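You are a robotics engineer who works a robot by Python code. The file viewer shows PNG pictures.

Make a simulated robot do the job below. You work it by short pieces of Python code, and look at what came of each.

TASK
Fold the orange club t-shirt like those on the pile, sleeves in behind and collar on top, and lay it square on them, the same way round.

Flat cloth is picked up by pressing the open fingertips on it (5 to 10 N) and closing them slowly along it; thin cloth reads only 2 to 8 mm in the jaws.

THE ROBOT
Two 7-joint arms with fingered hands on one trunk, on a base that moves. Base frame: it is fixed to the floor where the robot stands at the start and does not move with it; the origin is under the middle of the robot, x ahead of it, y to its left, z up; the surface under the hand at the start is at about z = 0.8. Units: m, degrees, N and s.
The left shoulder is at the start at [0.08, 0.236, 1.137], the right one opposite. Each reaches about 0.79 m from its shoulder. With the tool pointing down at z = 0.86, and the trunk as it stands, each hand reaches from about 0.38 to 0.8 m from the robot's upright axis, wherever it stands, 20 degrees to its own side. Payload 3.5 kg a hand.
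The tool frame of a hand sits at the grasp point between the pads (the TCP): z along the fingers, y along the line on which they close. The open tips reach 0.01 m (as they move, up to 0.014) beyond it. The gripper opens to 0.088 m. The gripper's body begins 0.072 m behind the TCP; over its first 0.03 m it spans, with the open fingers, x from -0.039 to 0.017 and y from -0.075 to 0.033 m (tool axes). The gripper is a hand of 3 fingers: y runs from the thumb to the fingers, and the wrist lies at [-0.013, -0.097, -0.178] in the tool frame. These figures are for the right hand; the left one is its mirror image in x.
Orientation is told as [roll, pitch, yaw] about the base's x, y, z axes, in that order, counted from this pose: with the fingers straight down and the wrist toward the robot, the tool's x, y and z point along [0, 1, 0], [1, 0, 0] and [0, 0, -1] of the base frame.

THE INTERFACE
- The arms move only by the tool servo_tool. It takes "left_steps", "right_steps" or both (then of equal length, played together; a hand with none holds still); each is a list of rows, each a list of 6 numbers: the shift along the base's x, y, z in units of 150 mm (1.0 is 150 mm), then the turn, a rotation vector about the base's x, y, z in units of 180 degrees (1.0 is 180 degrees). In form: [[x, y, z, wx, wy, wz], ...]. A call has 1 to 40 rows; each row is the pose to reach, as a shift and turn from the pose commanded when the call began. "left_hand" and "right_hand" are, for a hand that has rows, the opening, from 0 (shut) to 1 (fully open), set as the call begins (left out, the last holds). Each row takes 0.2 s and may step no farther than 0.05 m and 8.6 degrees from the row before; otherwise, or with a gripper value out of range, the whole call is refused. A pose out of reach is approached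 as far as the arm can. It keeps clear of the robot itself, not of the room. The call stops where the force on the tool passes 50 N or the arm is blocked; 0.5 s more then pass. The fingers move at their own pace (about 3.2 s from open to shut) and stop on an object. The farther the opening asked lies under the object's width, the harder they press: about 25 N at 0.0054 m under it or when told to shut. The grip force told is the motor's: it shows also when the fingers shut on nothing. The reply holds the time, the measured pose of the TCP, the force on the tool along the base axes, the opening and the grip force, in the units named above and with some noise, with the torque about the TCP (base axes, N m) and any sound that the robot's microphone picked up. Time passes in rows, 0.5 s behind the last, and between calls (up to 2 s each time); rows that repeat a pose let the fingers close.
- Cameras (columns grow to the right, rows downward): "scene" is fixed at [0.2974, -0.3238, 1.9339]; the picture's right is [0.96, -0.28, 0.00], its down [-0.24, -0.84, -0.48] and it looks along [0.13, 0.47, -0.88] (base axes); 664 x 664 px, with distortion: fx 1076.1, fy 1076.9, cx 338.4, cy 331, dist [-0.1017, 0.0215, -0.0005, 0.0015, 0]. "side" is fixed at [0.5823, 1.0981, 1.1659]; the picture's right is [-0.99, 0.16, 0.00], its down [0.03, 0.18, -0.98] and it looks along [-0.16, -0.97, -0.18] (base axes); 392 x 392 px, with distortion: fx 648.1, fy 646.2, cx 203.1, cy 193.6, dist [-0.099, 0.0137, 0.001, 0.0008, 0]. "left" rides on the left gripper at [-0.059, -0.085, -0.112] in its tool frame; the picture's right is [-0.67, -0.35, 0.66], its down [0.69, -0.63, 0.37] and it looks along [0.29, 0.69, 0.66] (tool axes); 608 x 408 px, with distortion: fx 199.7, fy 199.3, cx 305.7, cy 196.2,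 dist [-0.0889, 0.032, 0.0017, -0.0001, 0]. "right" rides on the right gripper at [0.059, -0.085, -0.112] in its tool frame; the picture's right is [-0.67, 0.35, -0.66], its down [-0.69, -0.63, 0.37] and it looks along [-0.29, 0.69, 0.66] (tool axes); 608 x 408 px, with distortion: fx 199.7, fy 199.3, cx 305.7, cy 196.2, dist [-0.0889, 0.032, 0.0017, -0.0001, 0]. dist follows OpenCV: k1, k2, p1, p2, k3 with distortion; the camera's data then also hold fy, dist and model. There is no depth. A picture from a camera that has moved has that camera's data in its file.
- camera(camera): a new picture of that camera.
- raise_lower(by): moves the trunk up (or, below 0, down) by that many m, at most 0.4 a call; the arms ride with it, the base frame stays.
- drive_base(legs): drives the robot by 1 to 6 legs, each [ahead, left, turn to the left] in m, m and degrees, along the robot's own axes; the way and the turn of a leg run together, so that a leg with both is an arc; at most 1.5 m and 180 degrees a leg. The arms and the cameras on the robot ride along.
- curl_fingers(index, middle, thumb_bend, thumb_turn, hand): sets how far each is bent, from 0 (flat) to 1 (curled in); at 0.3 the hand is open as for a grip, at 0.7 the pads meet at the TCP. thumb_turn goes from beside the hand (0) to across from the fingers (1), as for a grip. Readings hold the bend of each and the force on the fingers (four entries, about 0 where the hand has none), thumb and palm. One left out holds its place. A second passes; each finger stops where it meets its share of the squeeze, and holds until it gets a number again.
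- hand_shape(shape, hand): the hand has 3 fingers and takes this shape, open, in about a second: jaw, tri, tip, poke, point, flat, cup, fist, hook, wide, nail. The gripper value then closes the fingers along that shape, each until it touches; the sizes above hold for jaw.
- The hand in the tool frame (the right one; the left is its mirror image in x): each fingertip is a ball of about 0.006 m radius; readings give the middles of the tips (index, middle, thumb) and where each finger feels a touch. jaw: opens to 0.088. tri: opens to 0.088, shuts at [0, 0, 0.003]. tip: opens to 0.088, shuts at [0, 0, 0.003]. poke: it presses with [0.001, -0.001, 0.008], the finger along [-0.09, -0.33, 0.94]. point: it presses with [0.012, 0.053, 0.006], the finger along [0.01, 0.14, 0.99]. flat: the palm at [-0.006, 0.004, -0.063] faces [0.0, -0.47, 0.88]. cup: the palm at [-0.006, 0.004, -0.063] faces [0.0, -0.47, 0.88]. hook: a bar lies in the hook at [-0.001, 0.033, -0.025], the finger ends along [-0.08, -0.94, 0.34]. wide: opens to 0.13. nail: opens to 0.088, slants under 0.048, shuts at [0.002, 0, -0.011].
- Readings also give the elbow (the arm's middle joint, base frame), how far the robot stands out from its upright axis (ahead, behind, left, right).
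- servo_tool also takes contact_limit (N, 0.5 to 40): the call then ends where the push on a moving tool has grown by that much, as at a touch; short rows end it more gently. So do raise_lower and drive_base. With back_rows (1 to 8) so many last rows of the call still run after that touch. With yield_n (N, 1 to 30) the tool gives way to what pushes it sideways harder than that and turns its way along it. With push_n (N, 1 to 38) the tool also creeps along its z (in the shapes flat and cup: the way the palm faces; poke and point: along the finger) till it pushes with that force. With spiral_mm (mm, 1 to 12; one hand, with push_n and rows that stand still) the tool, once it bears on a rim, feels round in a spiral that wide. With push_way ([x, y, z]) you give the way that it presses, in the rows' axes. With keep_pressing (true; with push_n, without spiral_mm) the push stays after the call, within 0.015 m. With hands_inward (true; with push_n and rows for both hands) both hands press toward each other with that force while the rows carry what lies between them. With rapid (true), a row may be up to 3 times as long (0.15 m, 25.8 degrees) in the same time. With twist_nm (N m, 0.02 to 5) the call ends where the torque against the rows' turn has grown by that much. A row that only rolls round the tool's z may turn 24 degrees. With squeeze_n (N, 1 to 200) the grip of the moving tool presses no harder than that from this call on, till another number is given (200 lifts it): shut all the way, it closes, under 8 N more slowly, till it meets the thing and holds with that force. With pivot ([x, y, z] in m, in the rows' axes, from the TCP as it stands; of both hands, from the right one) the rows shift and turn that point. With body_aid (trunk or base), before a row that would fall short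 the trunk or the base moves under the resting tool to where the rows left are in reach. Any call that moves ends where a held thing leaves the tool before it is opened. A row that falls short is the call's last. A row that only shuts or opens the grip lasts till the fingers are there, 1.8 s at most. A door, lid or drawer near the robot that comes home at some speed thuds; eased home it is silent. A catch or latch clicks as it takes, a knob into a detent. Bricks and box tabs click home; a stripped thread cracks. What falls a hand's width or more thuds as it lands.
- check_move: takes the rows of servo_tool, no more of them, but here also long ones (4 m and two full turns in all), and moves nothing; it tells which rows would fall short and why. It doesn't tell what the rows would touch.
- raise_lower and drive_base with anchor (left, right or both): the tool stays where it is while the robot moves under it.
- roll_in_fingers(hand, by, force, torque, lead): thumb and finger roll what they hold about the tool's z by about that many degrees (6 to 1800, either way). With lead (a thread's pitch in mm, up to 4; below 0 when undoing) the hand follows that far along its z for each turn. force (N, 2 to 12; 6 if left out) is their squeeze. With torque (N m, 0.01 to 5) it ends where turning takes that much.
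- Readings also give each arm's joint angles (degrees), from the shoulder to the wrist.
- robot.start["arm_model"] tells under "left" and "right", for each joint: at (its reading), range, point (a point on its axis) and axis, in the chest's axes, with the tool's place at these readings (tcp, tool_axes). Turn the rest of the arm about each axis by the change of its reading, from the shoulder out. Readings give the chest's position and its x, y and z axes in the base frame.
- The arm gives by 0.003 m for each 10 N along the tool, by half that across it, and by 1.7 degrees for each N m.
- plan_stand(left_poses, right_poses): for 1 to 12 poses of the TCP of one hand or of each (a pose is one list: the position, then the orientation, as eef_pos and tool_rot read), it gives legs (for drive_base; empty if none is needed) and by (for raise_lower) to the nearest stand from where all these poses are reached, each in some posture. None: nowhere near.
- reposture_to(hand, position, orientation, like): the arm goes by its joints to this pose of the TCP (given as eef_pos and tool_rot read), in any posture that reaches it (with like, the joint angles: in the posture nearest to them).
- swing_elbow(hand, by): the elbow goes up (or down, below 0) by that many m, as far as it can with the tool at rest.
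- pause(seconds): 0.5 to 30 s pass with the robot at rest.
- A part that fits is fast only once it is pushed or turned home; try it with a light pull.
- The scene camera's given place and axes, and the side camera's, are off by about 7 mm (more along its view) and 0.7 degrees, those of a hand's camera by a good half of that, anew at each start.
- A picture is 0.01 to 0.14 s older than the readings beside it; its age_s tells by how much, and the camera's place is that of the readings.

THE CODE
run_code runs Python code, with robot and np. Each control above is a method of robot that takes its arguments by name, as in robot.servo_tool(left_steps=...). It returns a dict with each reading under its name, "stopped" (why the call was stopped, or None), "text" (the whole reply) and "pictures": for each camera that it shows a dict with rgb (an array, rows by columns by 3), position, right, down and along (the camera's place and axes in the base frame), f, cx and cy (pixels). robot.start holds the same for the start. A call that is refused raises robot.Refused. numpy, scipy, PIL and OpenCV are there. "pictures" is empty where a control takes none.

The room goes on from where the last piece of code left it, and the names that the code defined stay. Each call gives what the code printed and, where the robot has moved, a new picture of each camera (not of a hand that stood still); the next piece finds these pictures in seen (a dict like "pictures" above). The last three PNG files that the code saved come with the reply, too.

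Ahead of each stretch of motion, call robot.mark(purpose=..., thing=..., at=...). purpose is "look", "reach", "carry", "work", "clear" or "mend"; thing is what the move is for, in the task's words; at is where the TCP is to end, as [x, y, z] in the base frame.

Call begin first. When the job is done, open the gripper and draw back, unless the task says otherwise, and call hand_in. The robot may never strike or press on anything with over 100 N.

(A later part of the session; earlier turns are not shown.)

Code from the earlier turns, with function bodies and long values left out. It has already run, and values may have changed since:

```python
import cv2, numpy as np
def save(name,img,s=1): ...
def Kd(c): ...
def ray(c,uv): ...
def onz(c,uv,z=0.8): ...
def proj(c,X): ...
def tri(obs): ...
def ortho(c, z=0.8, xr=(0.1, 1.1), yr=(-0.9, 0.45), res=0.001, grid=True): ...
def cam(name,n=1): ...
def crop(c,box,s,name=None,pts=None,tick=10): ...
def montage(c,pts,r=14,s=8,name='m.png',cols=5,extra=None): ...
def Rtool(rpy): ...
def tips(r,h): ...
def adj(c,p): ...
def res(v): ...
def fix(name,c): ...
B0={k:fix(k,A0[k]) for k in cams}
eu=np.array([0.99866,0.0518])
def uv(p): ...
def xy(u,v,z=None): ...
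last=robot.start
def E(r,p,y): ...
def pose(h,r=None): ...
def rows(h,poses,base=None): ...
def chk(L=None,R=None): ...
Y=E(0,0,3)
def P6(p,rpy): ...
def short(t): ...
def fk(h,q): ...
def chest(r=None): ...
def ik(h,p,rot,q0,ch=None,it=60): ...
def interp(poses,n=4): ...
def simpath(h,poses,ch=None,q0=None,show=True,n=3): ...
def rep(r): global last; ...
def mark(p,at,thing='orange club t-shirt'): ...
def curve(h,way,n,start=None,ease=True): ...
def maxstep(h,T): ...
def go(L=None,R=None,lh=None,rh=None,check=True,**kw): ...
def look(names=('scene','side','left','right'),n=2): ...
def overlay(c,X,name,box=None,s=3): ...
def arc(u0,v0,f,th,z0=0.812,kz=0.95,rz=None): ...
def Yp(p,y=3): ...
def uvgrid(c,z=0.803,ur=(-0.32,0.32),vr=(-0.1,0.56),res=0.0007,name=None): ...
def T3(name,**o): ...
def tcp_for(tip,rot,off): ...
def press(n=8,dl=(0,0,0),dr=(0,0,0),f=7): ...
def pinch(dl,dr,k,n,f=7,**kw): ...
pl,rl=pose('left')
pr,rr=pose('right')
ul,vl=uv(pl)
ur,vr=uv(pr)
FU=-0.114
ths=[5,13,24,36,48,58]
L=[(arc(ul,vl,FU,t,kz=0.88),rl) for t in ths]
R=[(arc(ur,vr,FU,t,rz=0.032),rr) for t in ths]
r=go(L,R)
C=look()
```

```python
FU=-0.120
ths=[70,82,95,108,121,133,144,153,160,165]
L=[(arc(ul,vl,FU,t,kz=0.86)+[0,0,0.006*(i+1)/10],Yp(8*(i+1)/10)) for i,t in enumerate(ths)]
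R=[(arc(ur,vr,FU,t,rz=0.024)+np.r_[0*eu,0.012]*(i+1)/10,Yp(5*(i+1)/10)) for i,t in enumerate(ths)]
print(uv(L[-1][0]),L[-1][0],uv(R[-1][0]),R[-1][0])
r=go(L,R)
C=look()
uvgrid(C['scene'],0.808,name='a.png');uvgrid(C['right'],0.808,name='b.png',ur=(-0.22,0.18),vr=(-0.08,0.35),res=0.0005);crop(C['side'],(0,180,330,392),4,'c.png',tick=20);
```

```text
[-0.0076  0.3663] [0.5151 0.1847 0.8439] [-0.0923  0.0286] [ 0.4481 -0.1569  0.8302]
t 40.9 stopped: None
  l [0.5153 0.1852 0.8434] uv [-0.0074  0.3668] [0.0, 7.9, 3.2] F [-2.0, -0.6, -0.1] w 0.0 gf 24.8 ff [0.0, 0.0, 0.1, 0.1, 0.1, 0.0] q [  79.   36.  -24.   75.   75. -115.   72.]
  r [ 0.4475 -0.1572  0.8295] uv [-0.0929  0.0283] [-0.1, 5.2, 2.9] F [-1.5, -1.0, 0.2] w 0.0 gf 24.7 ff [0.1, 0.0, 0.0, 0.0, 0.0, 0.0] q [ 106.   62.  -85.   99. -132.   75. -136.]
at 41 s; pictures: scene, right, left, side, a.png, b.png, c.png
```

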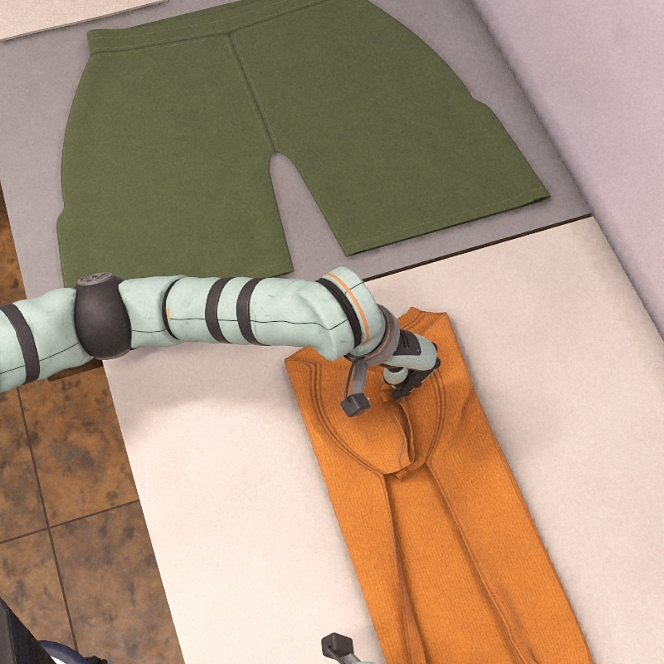

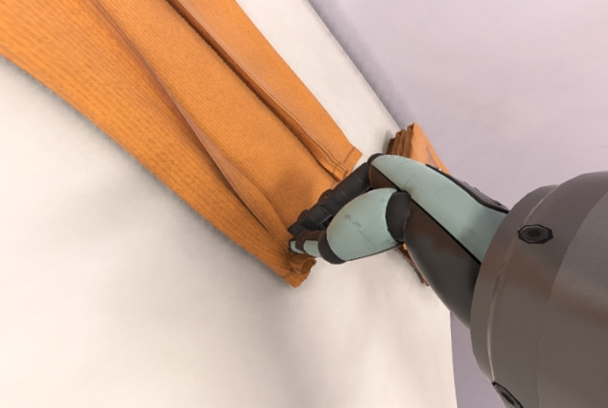

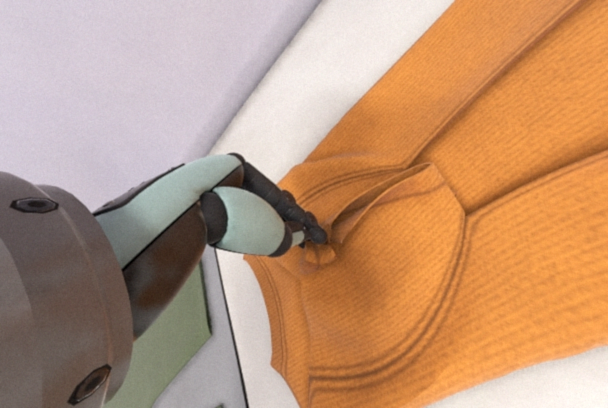

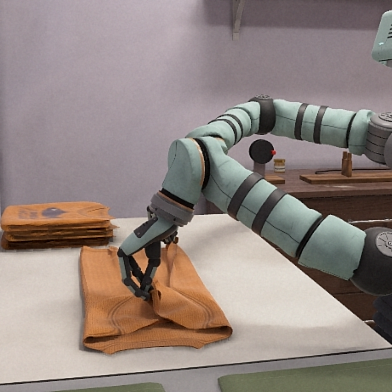

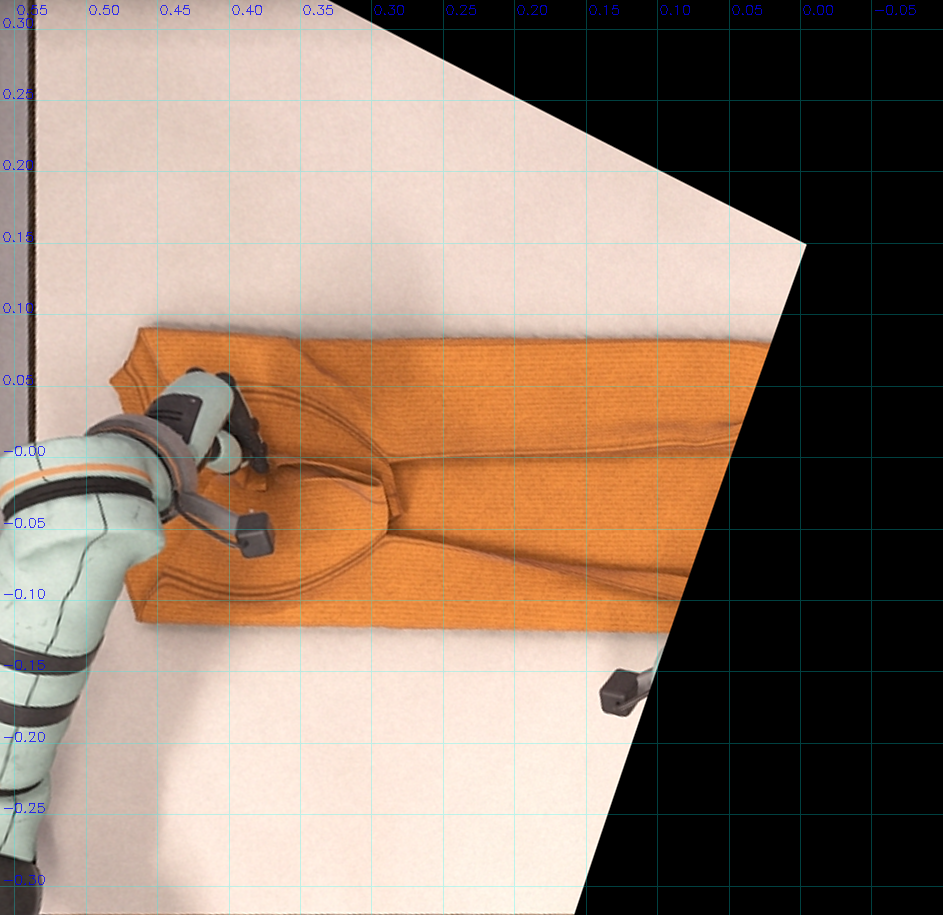

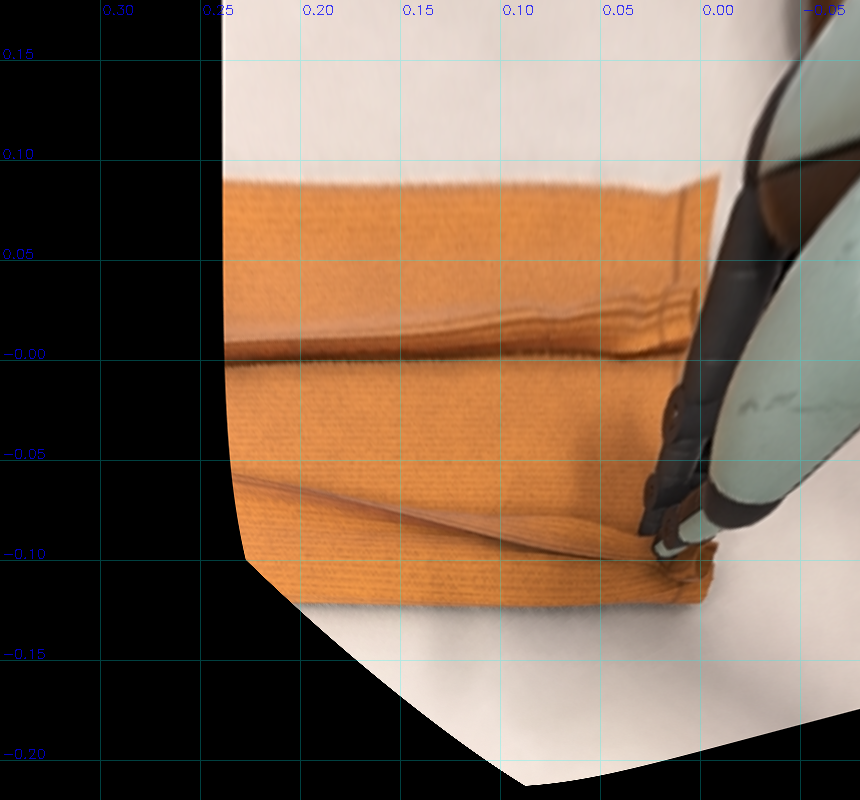

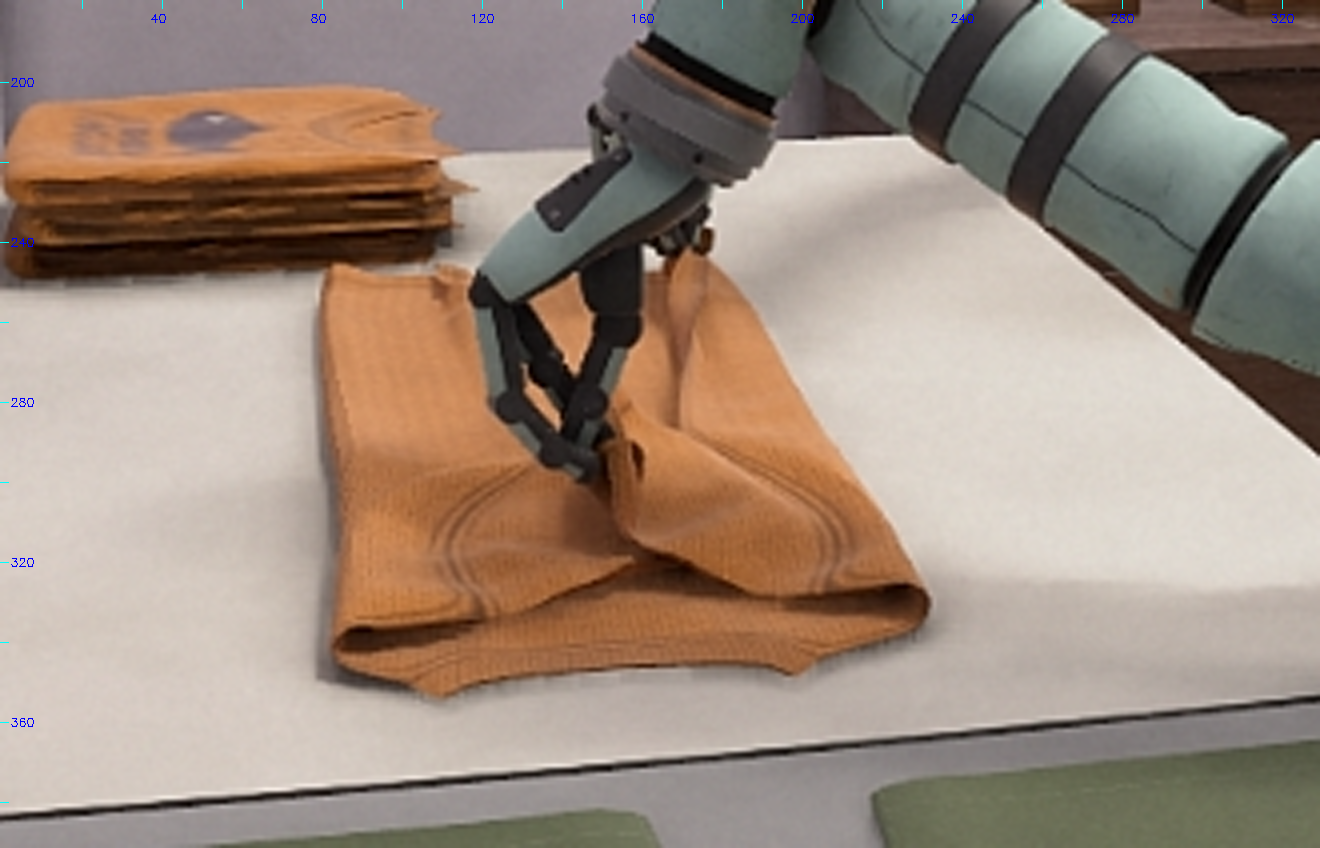

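```python
L=curve('left',[(xy(0.004,vl,0.841),Yp(5)),(xy(0.013,vl,0.834),Yp(2))],5);R=curve('right',[(xy(-0.08,vr,0.830),Yp(3)),(xy(-0.070,vr,0.826),Yp(0))],5)
mark('work',L[-1][0])
r=go(L,R)
C=look()
uvgrid(C['scene'],0.808,name='a.png');uvgrid(C['right'],0.808,name='b.png',ur=(-0.22,0.18),vr=(-0.08,0.35),res=0.0005);crop(C['side'],(60,210,260,370),6,'c.png',tick=20);
```

```text
t 42.5 stopped: None
  l [0.536  0.1854 0.8341] uv [0.0133 0.3659] [0.3, 2.1, 2.8] F [-1.9, 1.0, 0.9] w 0.0 gf 25.6 ff [0.0, 0.0, 0.0, 0.0, 0.1, 0.1] q [  77.   36.  -26.   74.   66. -104.   66.]
  r [ 0.4712 -0.1554  0.8263] uv [-0.0691  0.0289] [0.1, 0.1, 3.0] F [-3.3, 0.4, -0.5] w 0.0 gf 25.5 ff [0.1, 0.1, 0.0, 0.1, 0.1, 0.0] q [ 104.   61.  -85.   97. -137.   71. -133.]
at 43 s; pictures: scene, right, left, side, a.png, b.png, c.png
```

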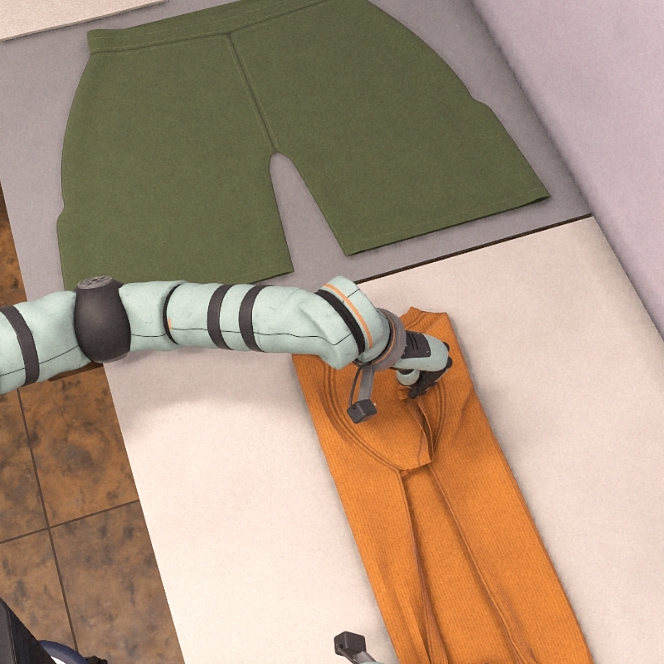

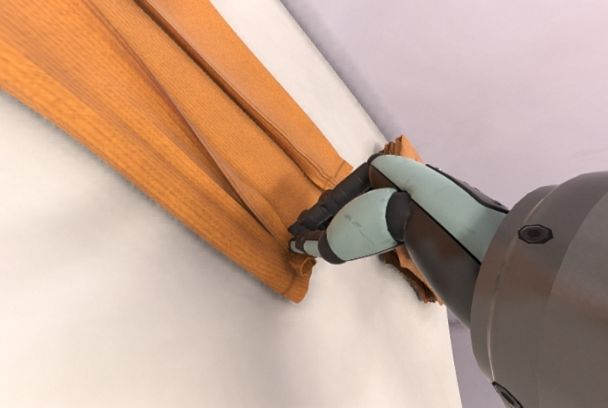

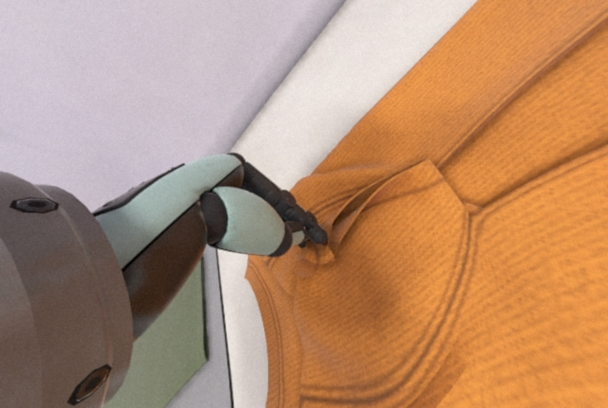

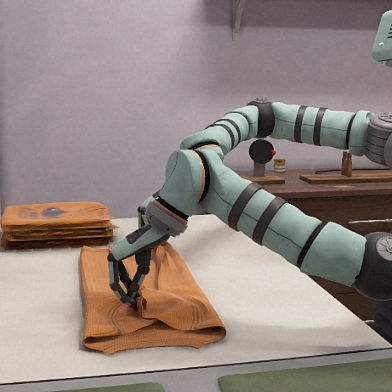

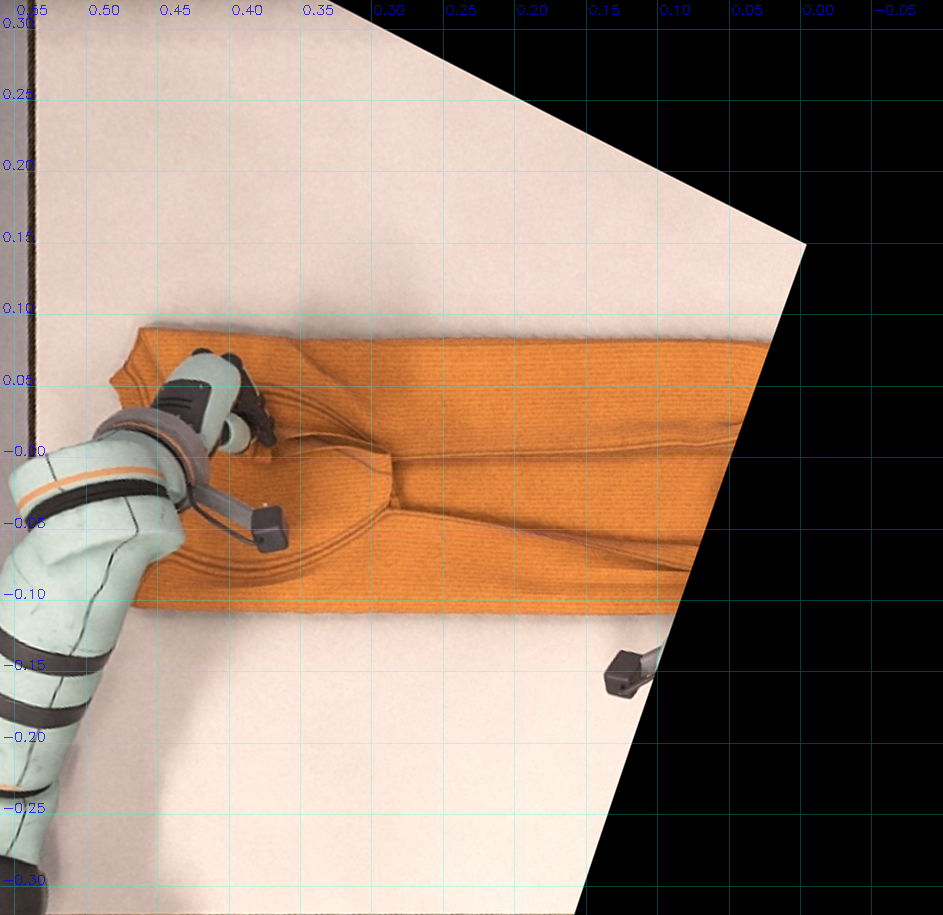

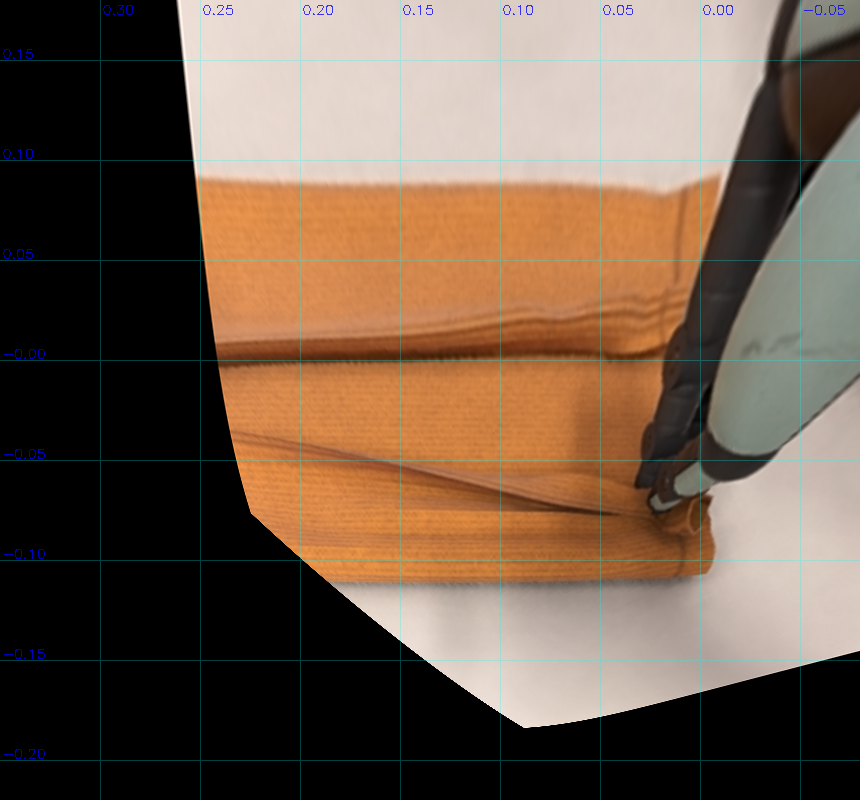

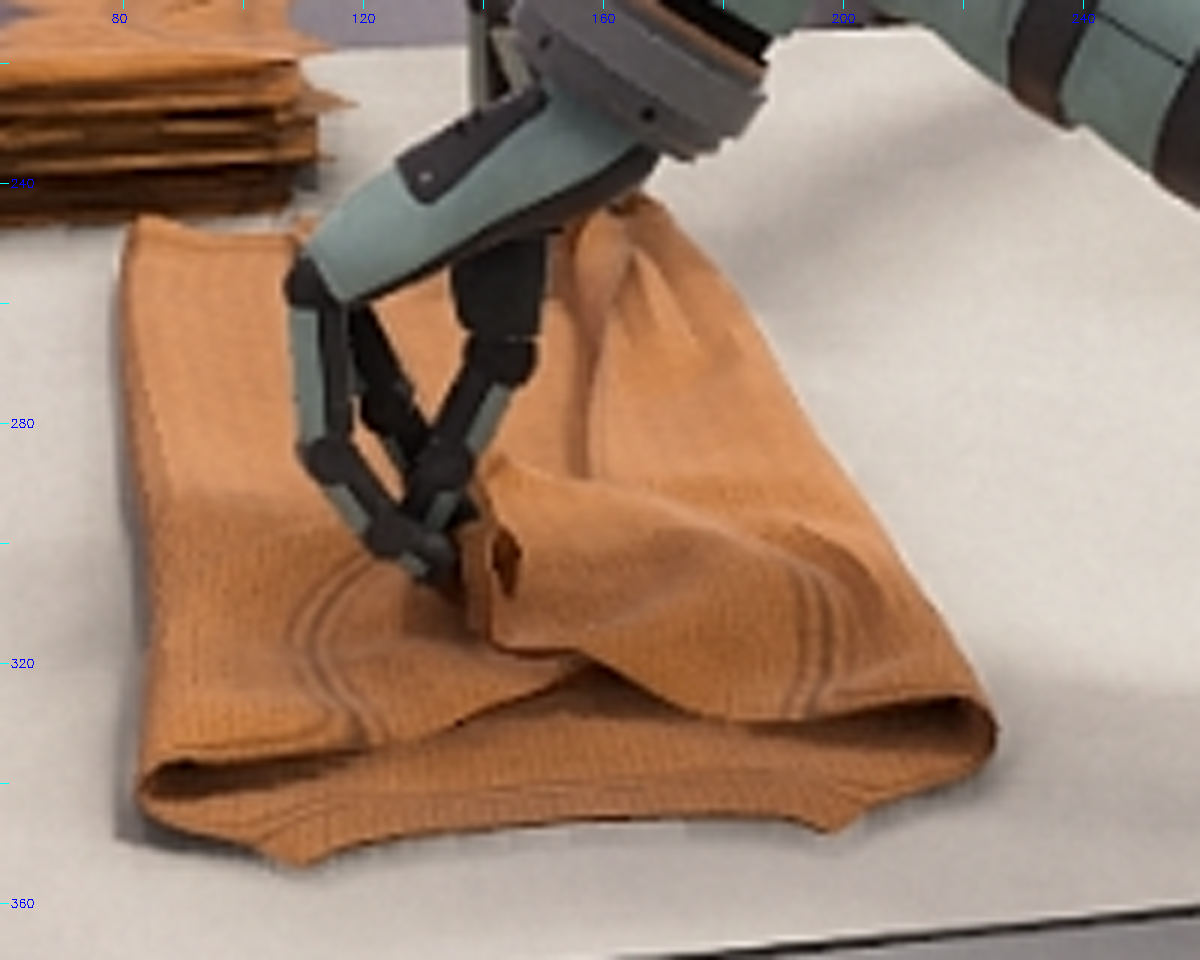

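```python
QL=Yp(-14);QR=Yp(-12)
offL=[0,-0.034,0.003];offR=[0,-0.028,0.003]
aL=tcp_for(xy(-0.022,0.364,0.8255),QL,offL);aR=tcp_for(xy(-0.098,0.026,0.823),QR,offR)
print(aL,aR)
pl,rl=pose('left');pr,rr=pose('right')
L=[(pl,rl)]+curve('left',[((pl+aL)/2+[0,0,0.003],Yp(-5)),(aL,QL)],8);R=[(pr,rr)]+curve('right',[((pr+aR)/2+[0,0,0.002],Yp(-5)),(aR,QR)],8)
mark('clear',aL)
r=go(L,R,0.64,0.5)
C=look()
print(uv(tips(r,'left')),tips(r,'left')[:,2],uv(tips(r,'right')),tips(r,'right')[:,2])
crop(C['left'],(230,120,420,330),5,'a.png',tick=10);crop(C['right'],(170,130,370,330),5,'b.png',tick=10);crop(C['side'],(60,210,260,370),6,'c.png',tick=20);
```

```text
[0.5331 0.1834 0.8366] [ 0.4692 -0.1584  0.8318]
t 46.2 stopped: None
  l [0.5326 0.1836 0.837 ] uv [0.0098 0.3643] [-0.2, -14.0, 2.8] F [-1.2, 0.0, -0.8] w 0.0546 gf 0.0 ff [0.1, 0.0, 0.0, 0.1, 0.0, 0.0] q [ 68.  39. -27.  90.  50. -92.  70.]
  r [ 0.4684 -0.1581  0.8317] uv [-0.072   0.0264] [0.1, -12.1, 3.0] F [-1.5, -0.5, -1.1] w 0.0438 gf 0.1 ff [0.0, 0.0, 0.0, 0.1, 0.1, 0.0] q [ 101.   65.  -85.  107. -156.   69. -119.]
[[ 0.0432  0.3588]
 [ 0.0437  0.3731]
 [-0.0241  0.3651]] [0.8427 0.842  0.8269] [[-0.044   0.0315]
 [-0.0432  0.0177]
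 [-0.0996  0.0266]] [0.8344 0.8345 0.8227]
at 46 s; pictures: scene, right, left, side, a.png, b.png, c.png
```

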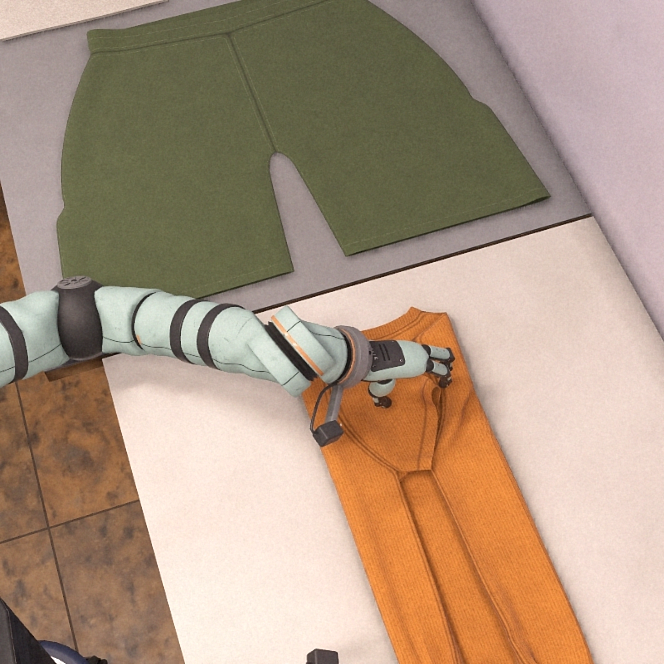

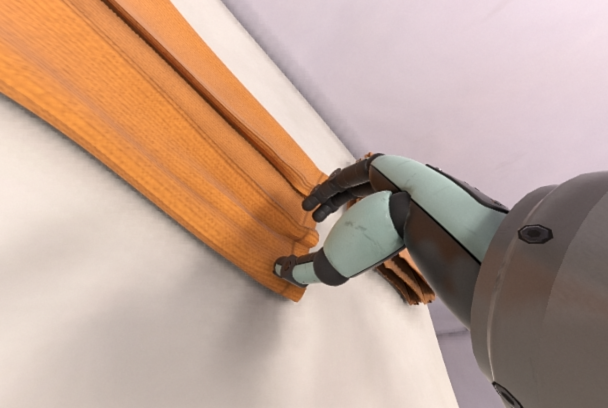

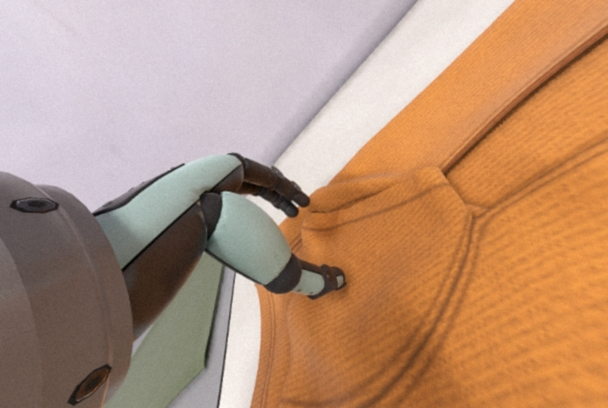

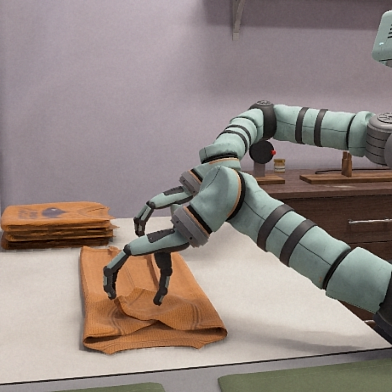

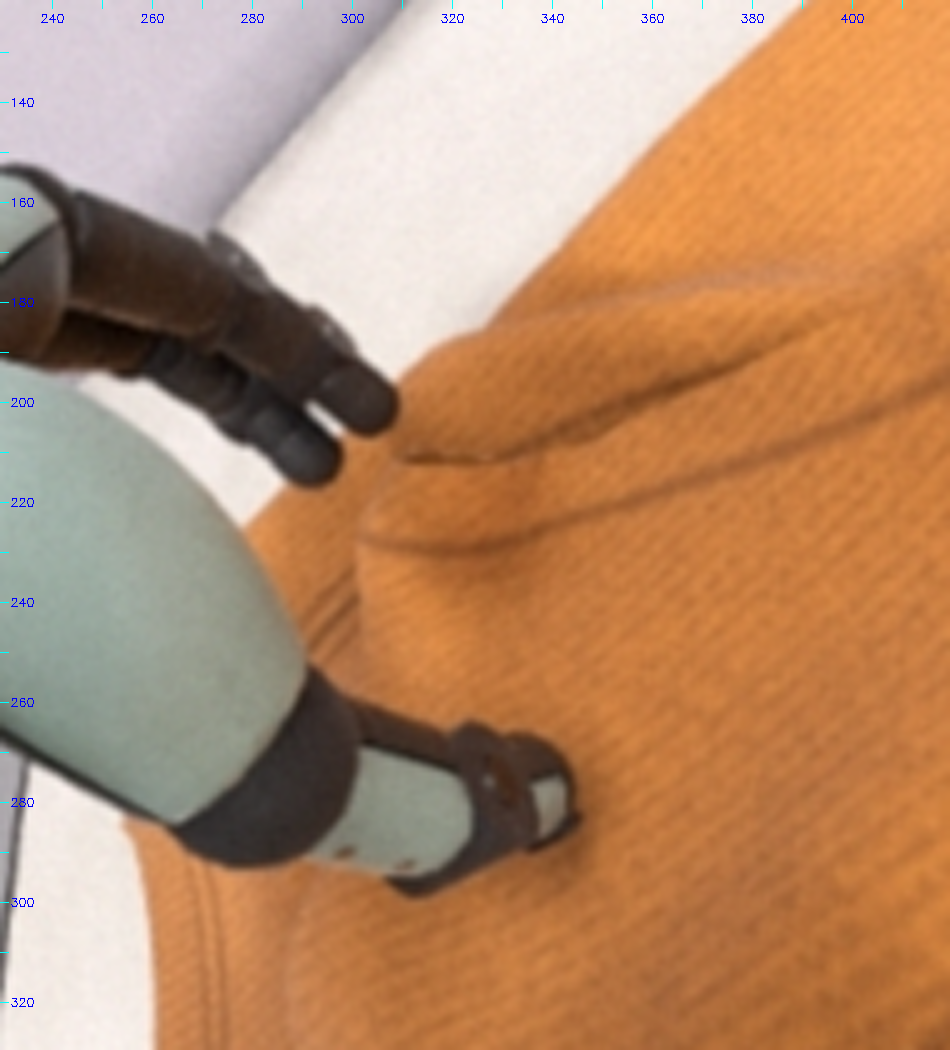

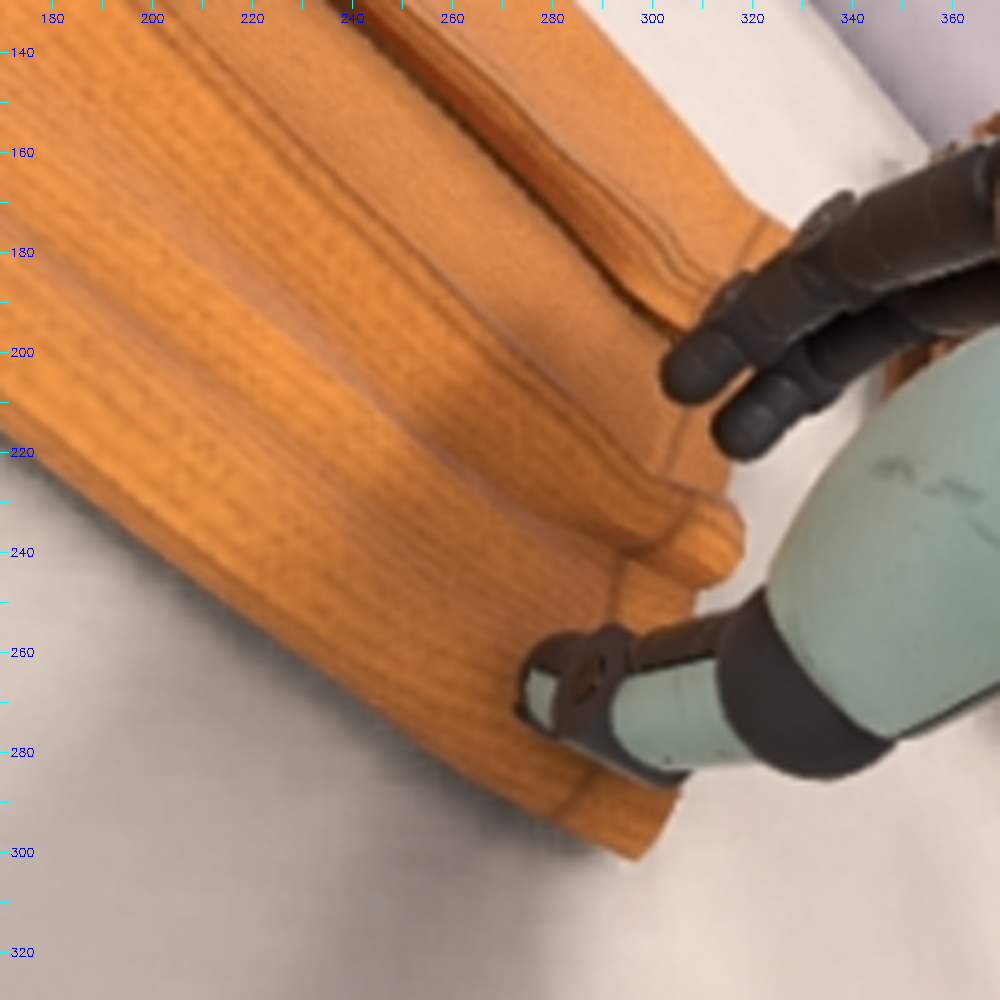

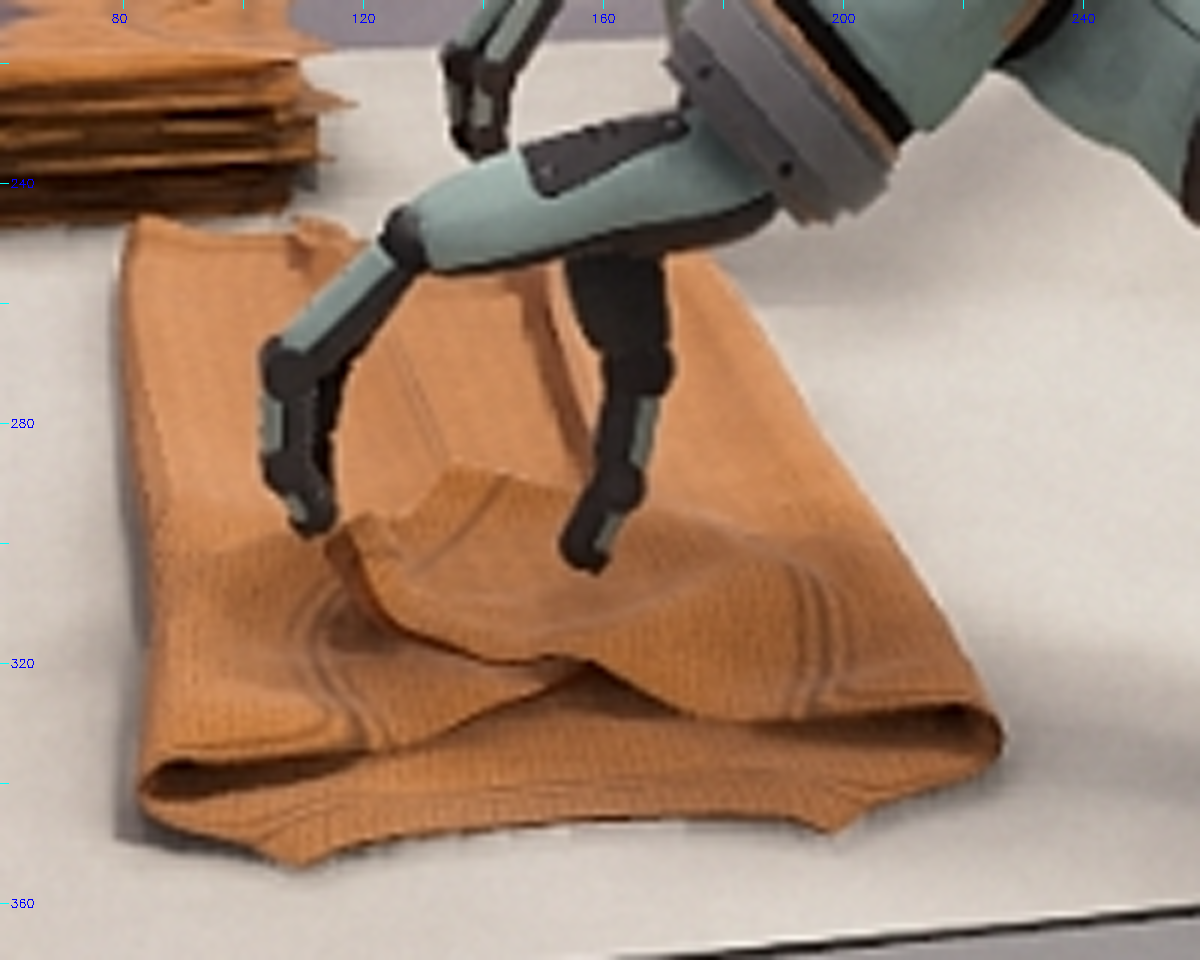

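```python
cp0=np.array([0.0675,0,1.018]);cR0=E(0,18.3,0).as_matrix()
print(last['chest position'],last['robot x, y, heading'],cR0.T)
def stand(x,y,h): 
    Rz=E(0,0,h).as_matrix();return Rz@cp0+[x,y,0],Rz@cR0
qn=[80,45,-40,80,90,-100,60]
def halfpath(u,yaw,p0=0,p1=0):
    return [(xy(u,0.25-0.23*np.cos(t),0.812+0.2*np.sin(t)+0.03*t/np.pi),Yp(p0+(p1-p0)*t/np.pi,yaw)) for t in np.linspace(0,np.pi,5)]
for nm,st_,lu,ru in [('opt1',(-0.01,0.12,0),-0.085,0.058),('opt2',(-0.01,-0.02,0),0.058,-0.085)]:
    print(nm);ch=stand(*st_)
    for h,u,yw in [('left',lu,-87),('right',ru,93)]:
        P=halfpath(u,yw)
        q=simpath(h,[(ch[0]+[0.55,0.2 if h=='left' else -0.2,-0.15],Y),P[0]],ch,qn,show=False,n=8)
        simpath(h,P,ch,q)
```

```text
[-0.1179, -0.0001, 1.0175] [-0.1858, -0.0014, -0.3] [[ 0.9494  0.     -0.314 ]
 [ 0.      1.      0.    ]
 [ 0.314   0.      0.9494]]
opt1
l [ 0.456 -0.165  0.812] [  0.   0. -87.] err 0.000 0 q [101.  -4. -60.  56.  96. -71.   9.] mg 19 elb [0.38 0.2  0.97]
l [ 0.452 -0.098  0.961] [  0.   0. -87.] err 0.000 0 q [111.  11. -52.  74. 111. -88.  24.] mg 34 elb [0.41 0.26 1.04]
l [0.444 0.065 1.027] [  0.   0. -87.] err 0.000 0 q [107.  38. -43.  99. 130. -99.  31.] mg 34 elb [0.41 0.41 1.06]
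l [0.435 0.227 0.976] [  0.   0. -87.] err 0.000 0 q [ 85.  64. -31. 117. 140. -99.  18.] mg 24 elb [0.34 0.55 1.01]
l [0.432 0.294 0.842] [  0.   0. -87.] err 0.000 0 q [ 54.  70. -23. 123. 128. -89.  -3.] mg 21 elb [0.27 0.61 0.94]
r [ 0.599 -0.158  0.812] [ 0.  0. 93.] err 0.000 0 q [  68.   53.  -22.   67.  136. -120.  -31.] mg 28 elb [ 0.34 -0.3   0.92]
r [ 0.595 -0.09   0.961] [ 0.  0. 93.] err 0.000 0 q [  87.   53.  -26.   69.  148. -129.   -7.] mg 16 elb [ 0.38 -0.27  1.  ]
r [0.587 0.072 1.027] [ 0.  0. 93.] err 0.000 0 q [ 103.   36.  -31.   65.  140. -124.    5.] mg 24 elb [ 0.42 -0.17  1.04]
r [0.578 0.234 0.976] [ 0.  0. 93.] err 0.000 0 q [ 107.   13.  -32.   51.  117. -110.   -1.] mg 36 elb [ 0.41 -0.04  1.03]
r [0.575 0.302 0.842] [ 0.  0. 93.] err 0.000 0 q [100.   0. -36.  39. 101. -91. -17.] mg 23 elb [0.39 0.01 0.97]
opt2
l [ 0.599 -0.158  0.812] [  0.   0. -87.] err 0.000 0 q [ 94.   8. -42.  47. 103. -85. -15.] mg 31 elb [0.4  0.14 0.95]
l [ 0.595 -0.09   0.961] [  0.   0. -87.] err 0.000 0 q [ 102.   21.  -35.   59.  118. -106.    2.] mg 44 elb [0.42 0.19 1.01]
l [0.587 0.072 1.027] [  0.   0. -87.] err 0.000 0 q [  99.   43.  -30.   71.  140. -123.    8.] mg 24 elb [0.41 0.3  1.04]
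l [0.578 0.234 0.976] [  0.   0. -87.] err 0.000 0 q [  84.   61.  -23.   74.  151. -129.   -4.] mg 13 elb [0.35 0.4  1.  ]
l [0.575 0.302 0.842] [  0.   0. -87.] err 0.000 0 q [  63.   60.  -15.   74.  140. -122.  -24.] mg 24 elb [0.31 0.43 0.93]
r [ 0.456 -0.165  0.812] [ 0.  0. 93.] err 0.000 0 q [ 60.  62. -32. 115. 125. -90.  -9.] mg 29 elb [ 0.3  -0.48  0.92]
r [ 0.452 -0.098  0.961] [ 0.  0. 93.] err 0.000 0 q [ 88.  58. -37. 112. 138. -98.  11.] mg 26 elb [ 0.37 -0.43  1.01]
r [0.444 0.065 1.027] [ 0.  0. 93.] err 0.000 0 q [109.  33. -45.  93. 131. -99.  25.] mg 33 elb [ 0.42 -0.28  1.06]
r [0.435 0.227 0.976] [ 0.  0. 93.] err 0.000 0 q [114.   4. -47.  65. 113. -92.  18.] mg 27 elb [ 0.39 -0.13  1.04]
r [0.432 0.294 0.842] [ 0.  0. 93.] err 0.000 0 q [109. -10. -60.  48. 105. -72.   2.] mg 13 elb [ 0.36 -0.07  1.  ]
at 46 s; pictures: none, as the robot has not moved
```

```python
def reachq(h,P,ch,q0=None):
    q=np.array(q0 if q0 is not None else qn,float);worst=0;mgs=[];els=[]
    fw=ch[1][:,0].copy();fw[2]=0;fw/=np.linalg.norm(fw);lf=np.array([-fw[1],fw[0],0]);hd=np.degrees(np.arctan2(fw[1],fw[0]))
    if q0 is None:
        for p,r in interp([(ch[0]+0.55*fw+(0.2 if h=='left' else -0.2)*lf+[0,0,-0.12],E(0,0,hd)),P[0]],6): q=ik(h,p,r,q,ch,12)[0]
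    for p,r in (interp(P,2) if len(P)>1 else P):
        q,ep,er,pts,mg=ik(h,p,r,q,ch,25);worst=max(worst,ep+er*0.003);mgs.append(mg);els.append(pts[3])
    return round(worst,3),round(min(mgs)),np.round(q),np.round(els[0],2)
for st_ in [(-0.01,0.0,0),(-0.01,-0.1,0),(-0.03,-0.1,15),(-0.04,-0.15,25),(-0.04,-0.22,25),(-0.05,-0.2,35),(-0.05,-0.28,35)]:
    ch=stand(*st_)
    for pit in [0,-20]:
        print(st_,pit,reachq('left',[(xy(-0.083,0.265,0.82),Yp(pit,71)),(xy(-0.083,0.33,1.12),Yp(0,71))],ch),reachq('right',[(xy(0.057,0.265,0.82),Yp(pit,113)),(xy(0.057,0.33,1.12),Yp(0,113))],ch))
for st_ in [(0.01,-0.33,0),(0.01,-0.33,3),(-0.02,-0.33,3)]:
    ch=stand(*st_)
    for pit in [0,-15]:
        print(st_,pit,reachq('left',[(np.array([0.52,-0.27,1.09]),Yp(0,-18)),(np.array([0.785,-0.26,0.885]),Yp(pit,-18))],ch),reachq('right',[(np.array([0.52,-0.41,1.09]),Yp(0,22)),(np.array([0.79,-0.40,0.885]),Yp(pit,22))],ch))
```

```text
(-0.01, 0.0, 0) 0 (np.float64(0.064), 0, array([ 170.,   51., -125.,  100.,  164., -130.,  172.]), array([0.29, 0.09, 1.24])) (np.float64(0.061), 0, array([ 139.,    4.,  -15.,    2.,  120., -123.,  -27.]), array([ 0.4 , -0.16,  0.96]))
(-0.01, 0.0, 0) -20 (np.float64(0.064), 0, array([ 170.,   51., -125.,  100.,  164., -130.,  172.]), array([0.25, 0.01, 1.2 ])) (np.float64(0.06), 5, array([ 137.,    4.,  -11.,    7.,  118., -126.,  -23.]), array([ 0.4 , -0.18,  0.93]))
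(-0.01, -0.1, 0) 0 (np.float64(0.062), 0, array([ 170.,   69., -125.,  108.,  164., -139.,  172.]), array([0.31, 0.08, 1.26])) (np.float64(0.109), 2, array([ 134.,   -2.,  -20.,   16.,  116., -110.,  -23.]), array([ 0.38, -0.18,  1.  ]))
(-0.01, -0.1, 0) -20 (np.float64(0.077), 0, array([ 170.,   69., -125.,  108.,  164., -139.,  172.]), array([ 0.27, -0.06,  1.22])) (np.float64(0.111), 5, array([ 132.,   -1.,  -23.,   19.,  120., -110.,  -21.]), array([ 0.39, -0.21,  0.97]))
(-0.03, -0.1, 15) 0 (np.float64(0.0), 7, array([ 163.,   48., -112.,   88.,  157., -129.,  158.]), array([0.26, 0.1 , 1.22])) (np.float64(0.064), 0, array([ 136.,   10.,  -19.,    2.,  116., -117.,  -25.]), array([ 0.43, -0.2 ,  0.95]))
(-0.03, -0.1, 15) -20 (np.float64(0.0), 3, array([ 163.,   48., -112.,   88.,  157., -129.,  158.]), array([ 0.24, -0.  ,  1.19])) (np.float64(0.063), 14, array([ 130.,   12.,  -17.,   16.,  116., -121.,  -16.]), array([ 0.43, -0.22,  0.91]))
(-0.04, -0.15, 25) 0 (np.float64(0.0), 15, array([ 155.,   40., -103.,   75.,  149., -128.,  147.]), array([0.23, 0.11, 1.2 ])) (np.float64(0.057), 13, array([ 128.,   19.,  -20.,   15.,  116., -120.,  -15.]), array([ 0.45, -0.21,  0.94]))
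(-0.04, -0.15, 25) -20 (np.float64(0.0), 7, array([ 155.,   40., -103.,   75.,  149., -128.,  147.]), array([0.22, 0.01, 1.18])) (np.float64(0.058), 0, array([ 134.,   17.,  -21.,    2.,  113., -117.,  -23.]), array([ 0.44, -0.23,  0.9 ]))
(-0.04, -0.22, 25) 0 (np.float64(0.0), 15, array([ 152.,   48., -103.,   76.,  142., -126.,  139.]), array([0.23, 0.12, 1.19])) (np.float64(0.098), 2, array([ 128.,   14.,  -20.,   16.,  107., -109.,  -18.]), array([ 0.41, -0.19,  1.01]))
(-0.04, -0.22, 25) -20 (np.float64(0.001), 3, array([ 152.,   48., -103.,   76.,  142., -126.,  139.]), array([0.23, 0.  , 1.19])) (np.float64(0.098), 7, array([ 130.,   13.,  -19.,    9.,  107., -108.,  -22.]), array([ 0.43, -0.22,  0.97]))
(-0.05, -0.2, 35) 0 (np.float64(0.0), 19, array([ 148.,   28.,  -93.,   56.,  139., -128.,  133.]), array([0.2 , 0.14, 1.14])) (np.float64(0.055), 18, array([ 124.,   28.,  -23.,   20.,  116., -121.,  -11.]), array([ 0.46, -0.22,  0.94]))
(-0.05, -0.2, 35) -20 (np.float64(0.0), 11, array([ 148.,   28.,  -94.,   56.,  139., -127.,  133.]), array([0.2 , 0.02, 1.16])) (np.float64(0.054), 5, array([ 130.,   25.,  -22.,    7.,  112., -118.,  -19.]), array([ 0.46, -0.25,  0.9 ]))
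(-0.05, -0.28, 35) 0 (np.float64(0.0), 21, array([ 141.,   34.,  -88.,   53.,  129., -127.,  124.]), array([0.17, 0.15, 1.07])) (np.float64(0.103), 2, array([ 130.,   19.,  -21.,    4.,  103., -105.,  -25.]), array([ 0.41, -0.19,  1.02]))
(-0.05, -0.28, 35) -20 (np.float64(0.0), 10, array([ 144.,   34.,  -94.,   53.,  132., -122.,  121.]), array([0.2 , 0.03, 1.15])) (np.float64(0.103), 4, array([ 129.,   19.,  -18.,    6.,  100., -105.,  -24.]), array([ 0.43, -0.23,  0.97]))
(0.01, -0.33, 0) 0 (np.float64(0.0), 37, array([103.,  27., -53.,  39.,  85., -76.,  36.]), array([0.38, 0.03, 1.16])) (np.float64(0.0), 30, array([104.,  25., -50.,  32.,  86., -75.,  26.]), array([ 0.37, -0.71,  1.15]))
(0.01, -0.33, 0) -15 (np.float64(0.0), 38, array([ 94.,  37., -52.,  63.,  68., -64.,  48.]), array([0.38, 0.03, 1.16])) (np.float64(0.0), 37, array([ 93.,  35., -49.,  60.,  70., -62.,  39.]), array([ 0.37, -0.71,  1.15]))
(0.01, -0.33, 3) 0 (np.float64(0.0), 22, array([108.,  18., -51.,  24.,  85., -72.,  27.]), array([0.37, 0.03, 1.16])) (np.float64(0.0), 34, array([100.,  32., -50.,  43.,  86., -77.,  33.]), array([ 0.38, -0.71,  1.15]))
(0.01, -0.33, 3) -15 (np.float64(0.0), 41, array([ 96.,  31., -52.,  57.,  68., -62.,  44.]), array([0.37, 0.03, 1.16])) (np.float64(0.0), 34, array([ 90.,  41., -49.,  66.,  70., -63.,  42.]), array([ 0.38, -0.71,  1.15]))
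(-0.02, -0.33, 3) 0 (np.float64(0.026), 14, array([110.,  15., -52.,  16.,  86., -67.,  20.]), array([0.35, 0.02, 1.14])) (np.float64(0.006), 5, array([110.,  19., -48.,   7.,  89., -68.,   9.]), array([ 0.36, -0.7 ,  1.14]))
(-0.02, -0.33, 3) -15 (np.float64(0.0), 37, array([100.,  24., -50.,  39.,  70., -56.,  31.]), array([0.35, 0.02, 1.14])) (np.float64(0.0), 40, array([ 93.,  35., -47.,  51.,  72., -60.,  31.]), array([ 0.36, -0.7 ,  1.14]))
at 46 s; pictures: none, as the robot has not moved
```

```python
S1=fix('scene',cam('scene',4))
im=S1['rgb'].astype(float);im=(255*(im/255)**0.6).astype(np.uint8)
crop(im,(0,520,220,664),5,'a.png',tick=10)
im=B0['scene']['rgb'].astype(float);im=(255*(im/255)**0.6).astype(np.uint8)
crop(im,(100,560,220,664),7,'b.png',tick=10)
for z in [0.1,0.2,0.3,0.4]:
    print(z,onz(S1,[(45,641),(75,652),(95,657),(107,661)],z)[:,:2].round(3).tolist(),onz(B0['scene'],[(160,610),(170,612),(174,626)],z)[:,:2].round(3).tolist())
```

```text
0.1 [[-0.058, 0.234], [-0.011, 0.202], [0.02, 0.185], [0.039, 0.173]] [[0.144, 0.235], [0.159, 0.227], [0.161, 0.201]]
0.2 [[-0.039, 0.204], [0.005, 0.174], [0.035, 0.158], [0.053, 0.146]] [[0.152, 0.205], [0.167, 0.197], [0.168, 0.173]]
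0.3 [[-0.019, 0.174], [0.022, 0.146], [0.05, 0.13], [0.067, 0.12]] [[0.16, 0.175], [0.174, 0.168], [0.175, 0.145]]
0.4 [[-0.0, 0.144], [0.039, 0.117], [0.065, 0.103], [0.081, 0.093]] [[0.168, 0.145], [0.181, 0.138], [0.183, 0.117]]
at 46 s; pictures: a.png, b.png
```

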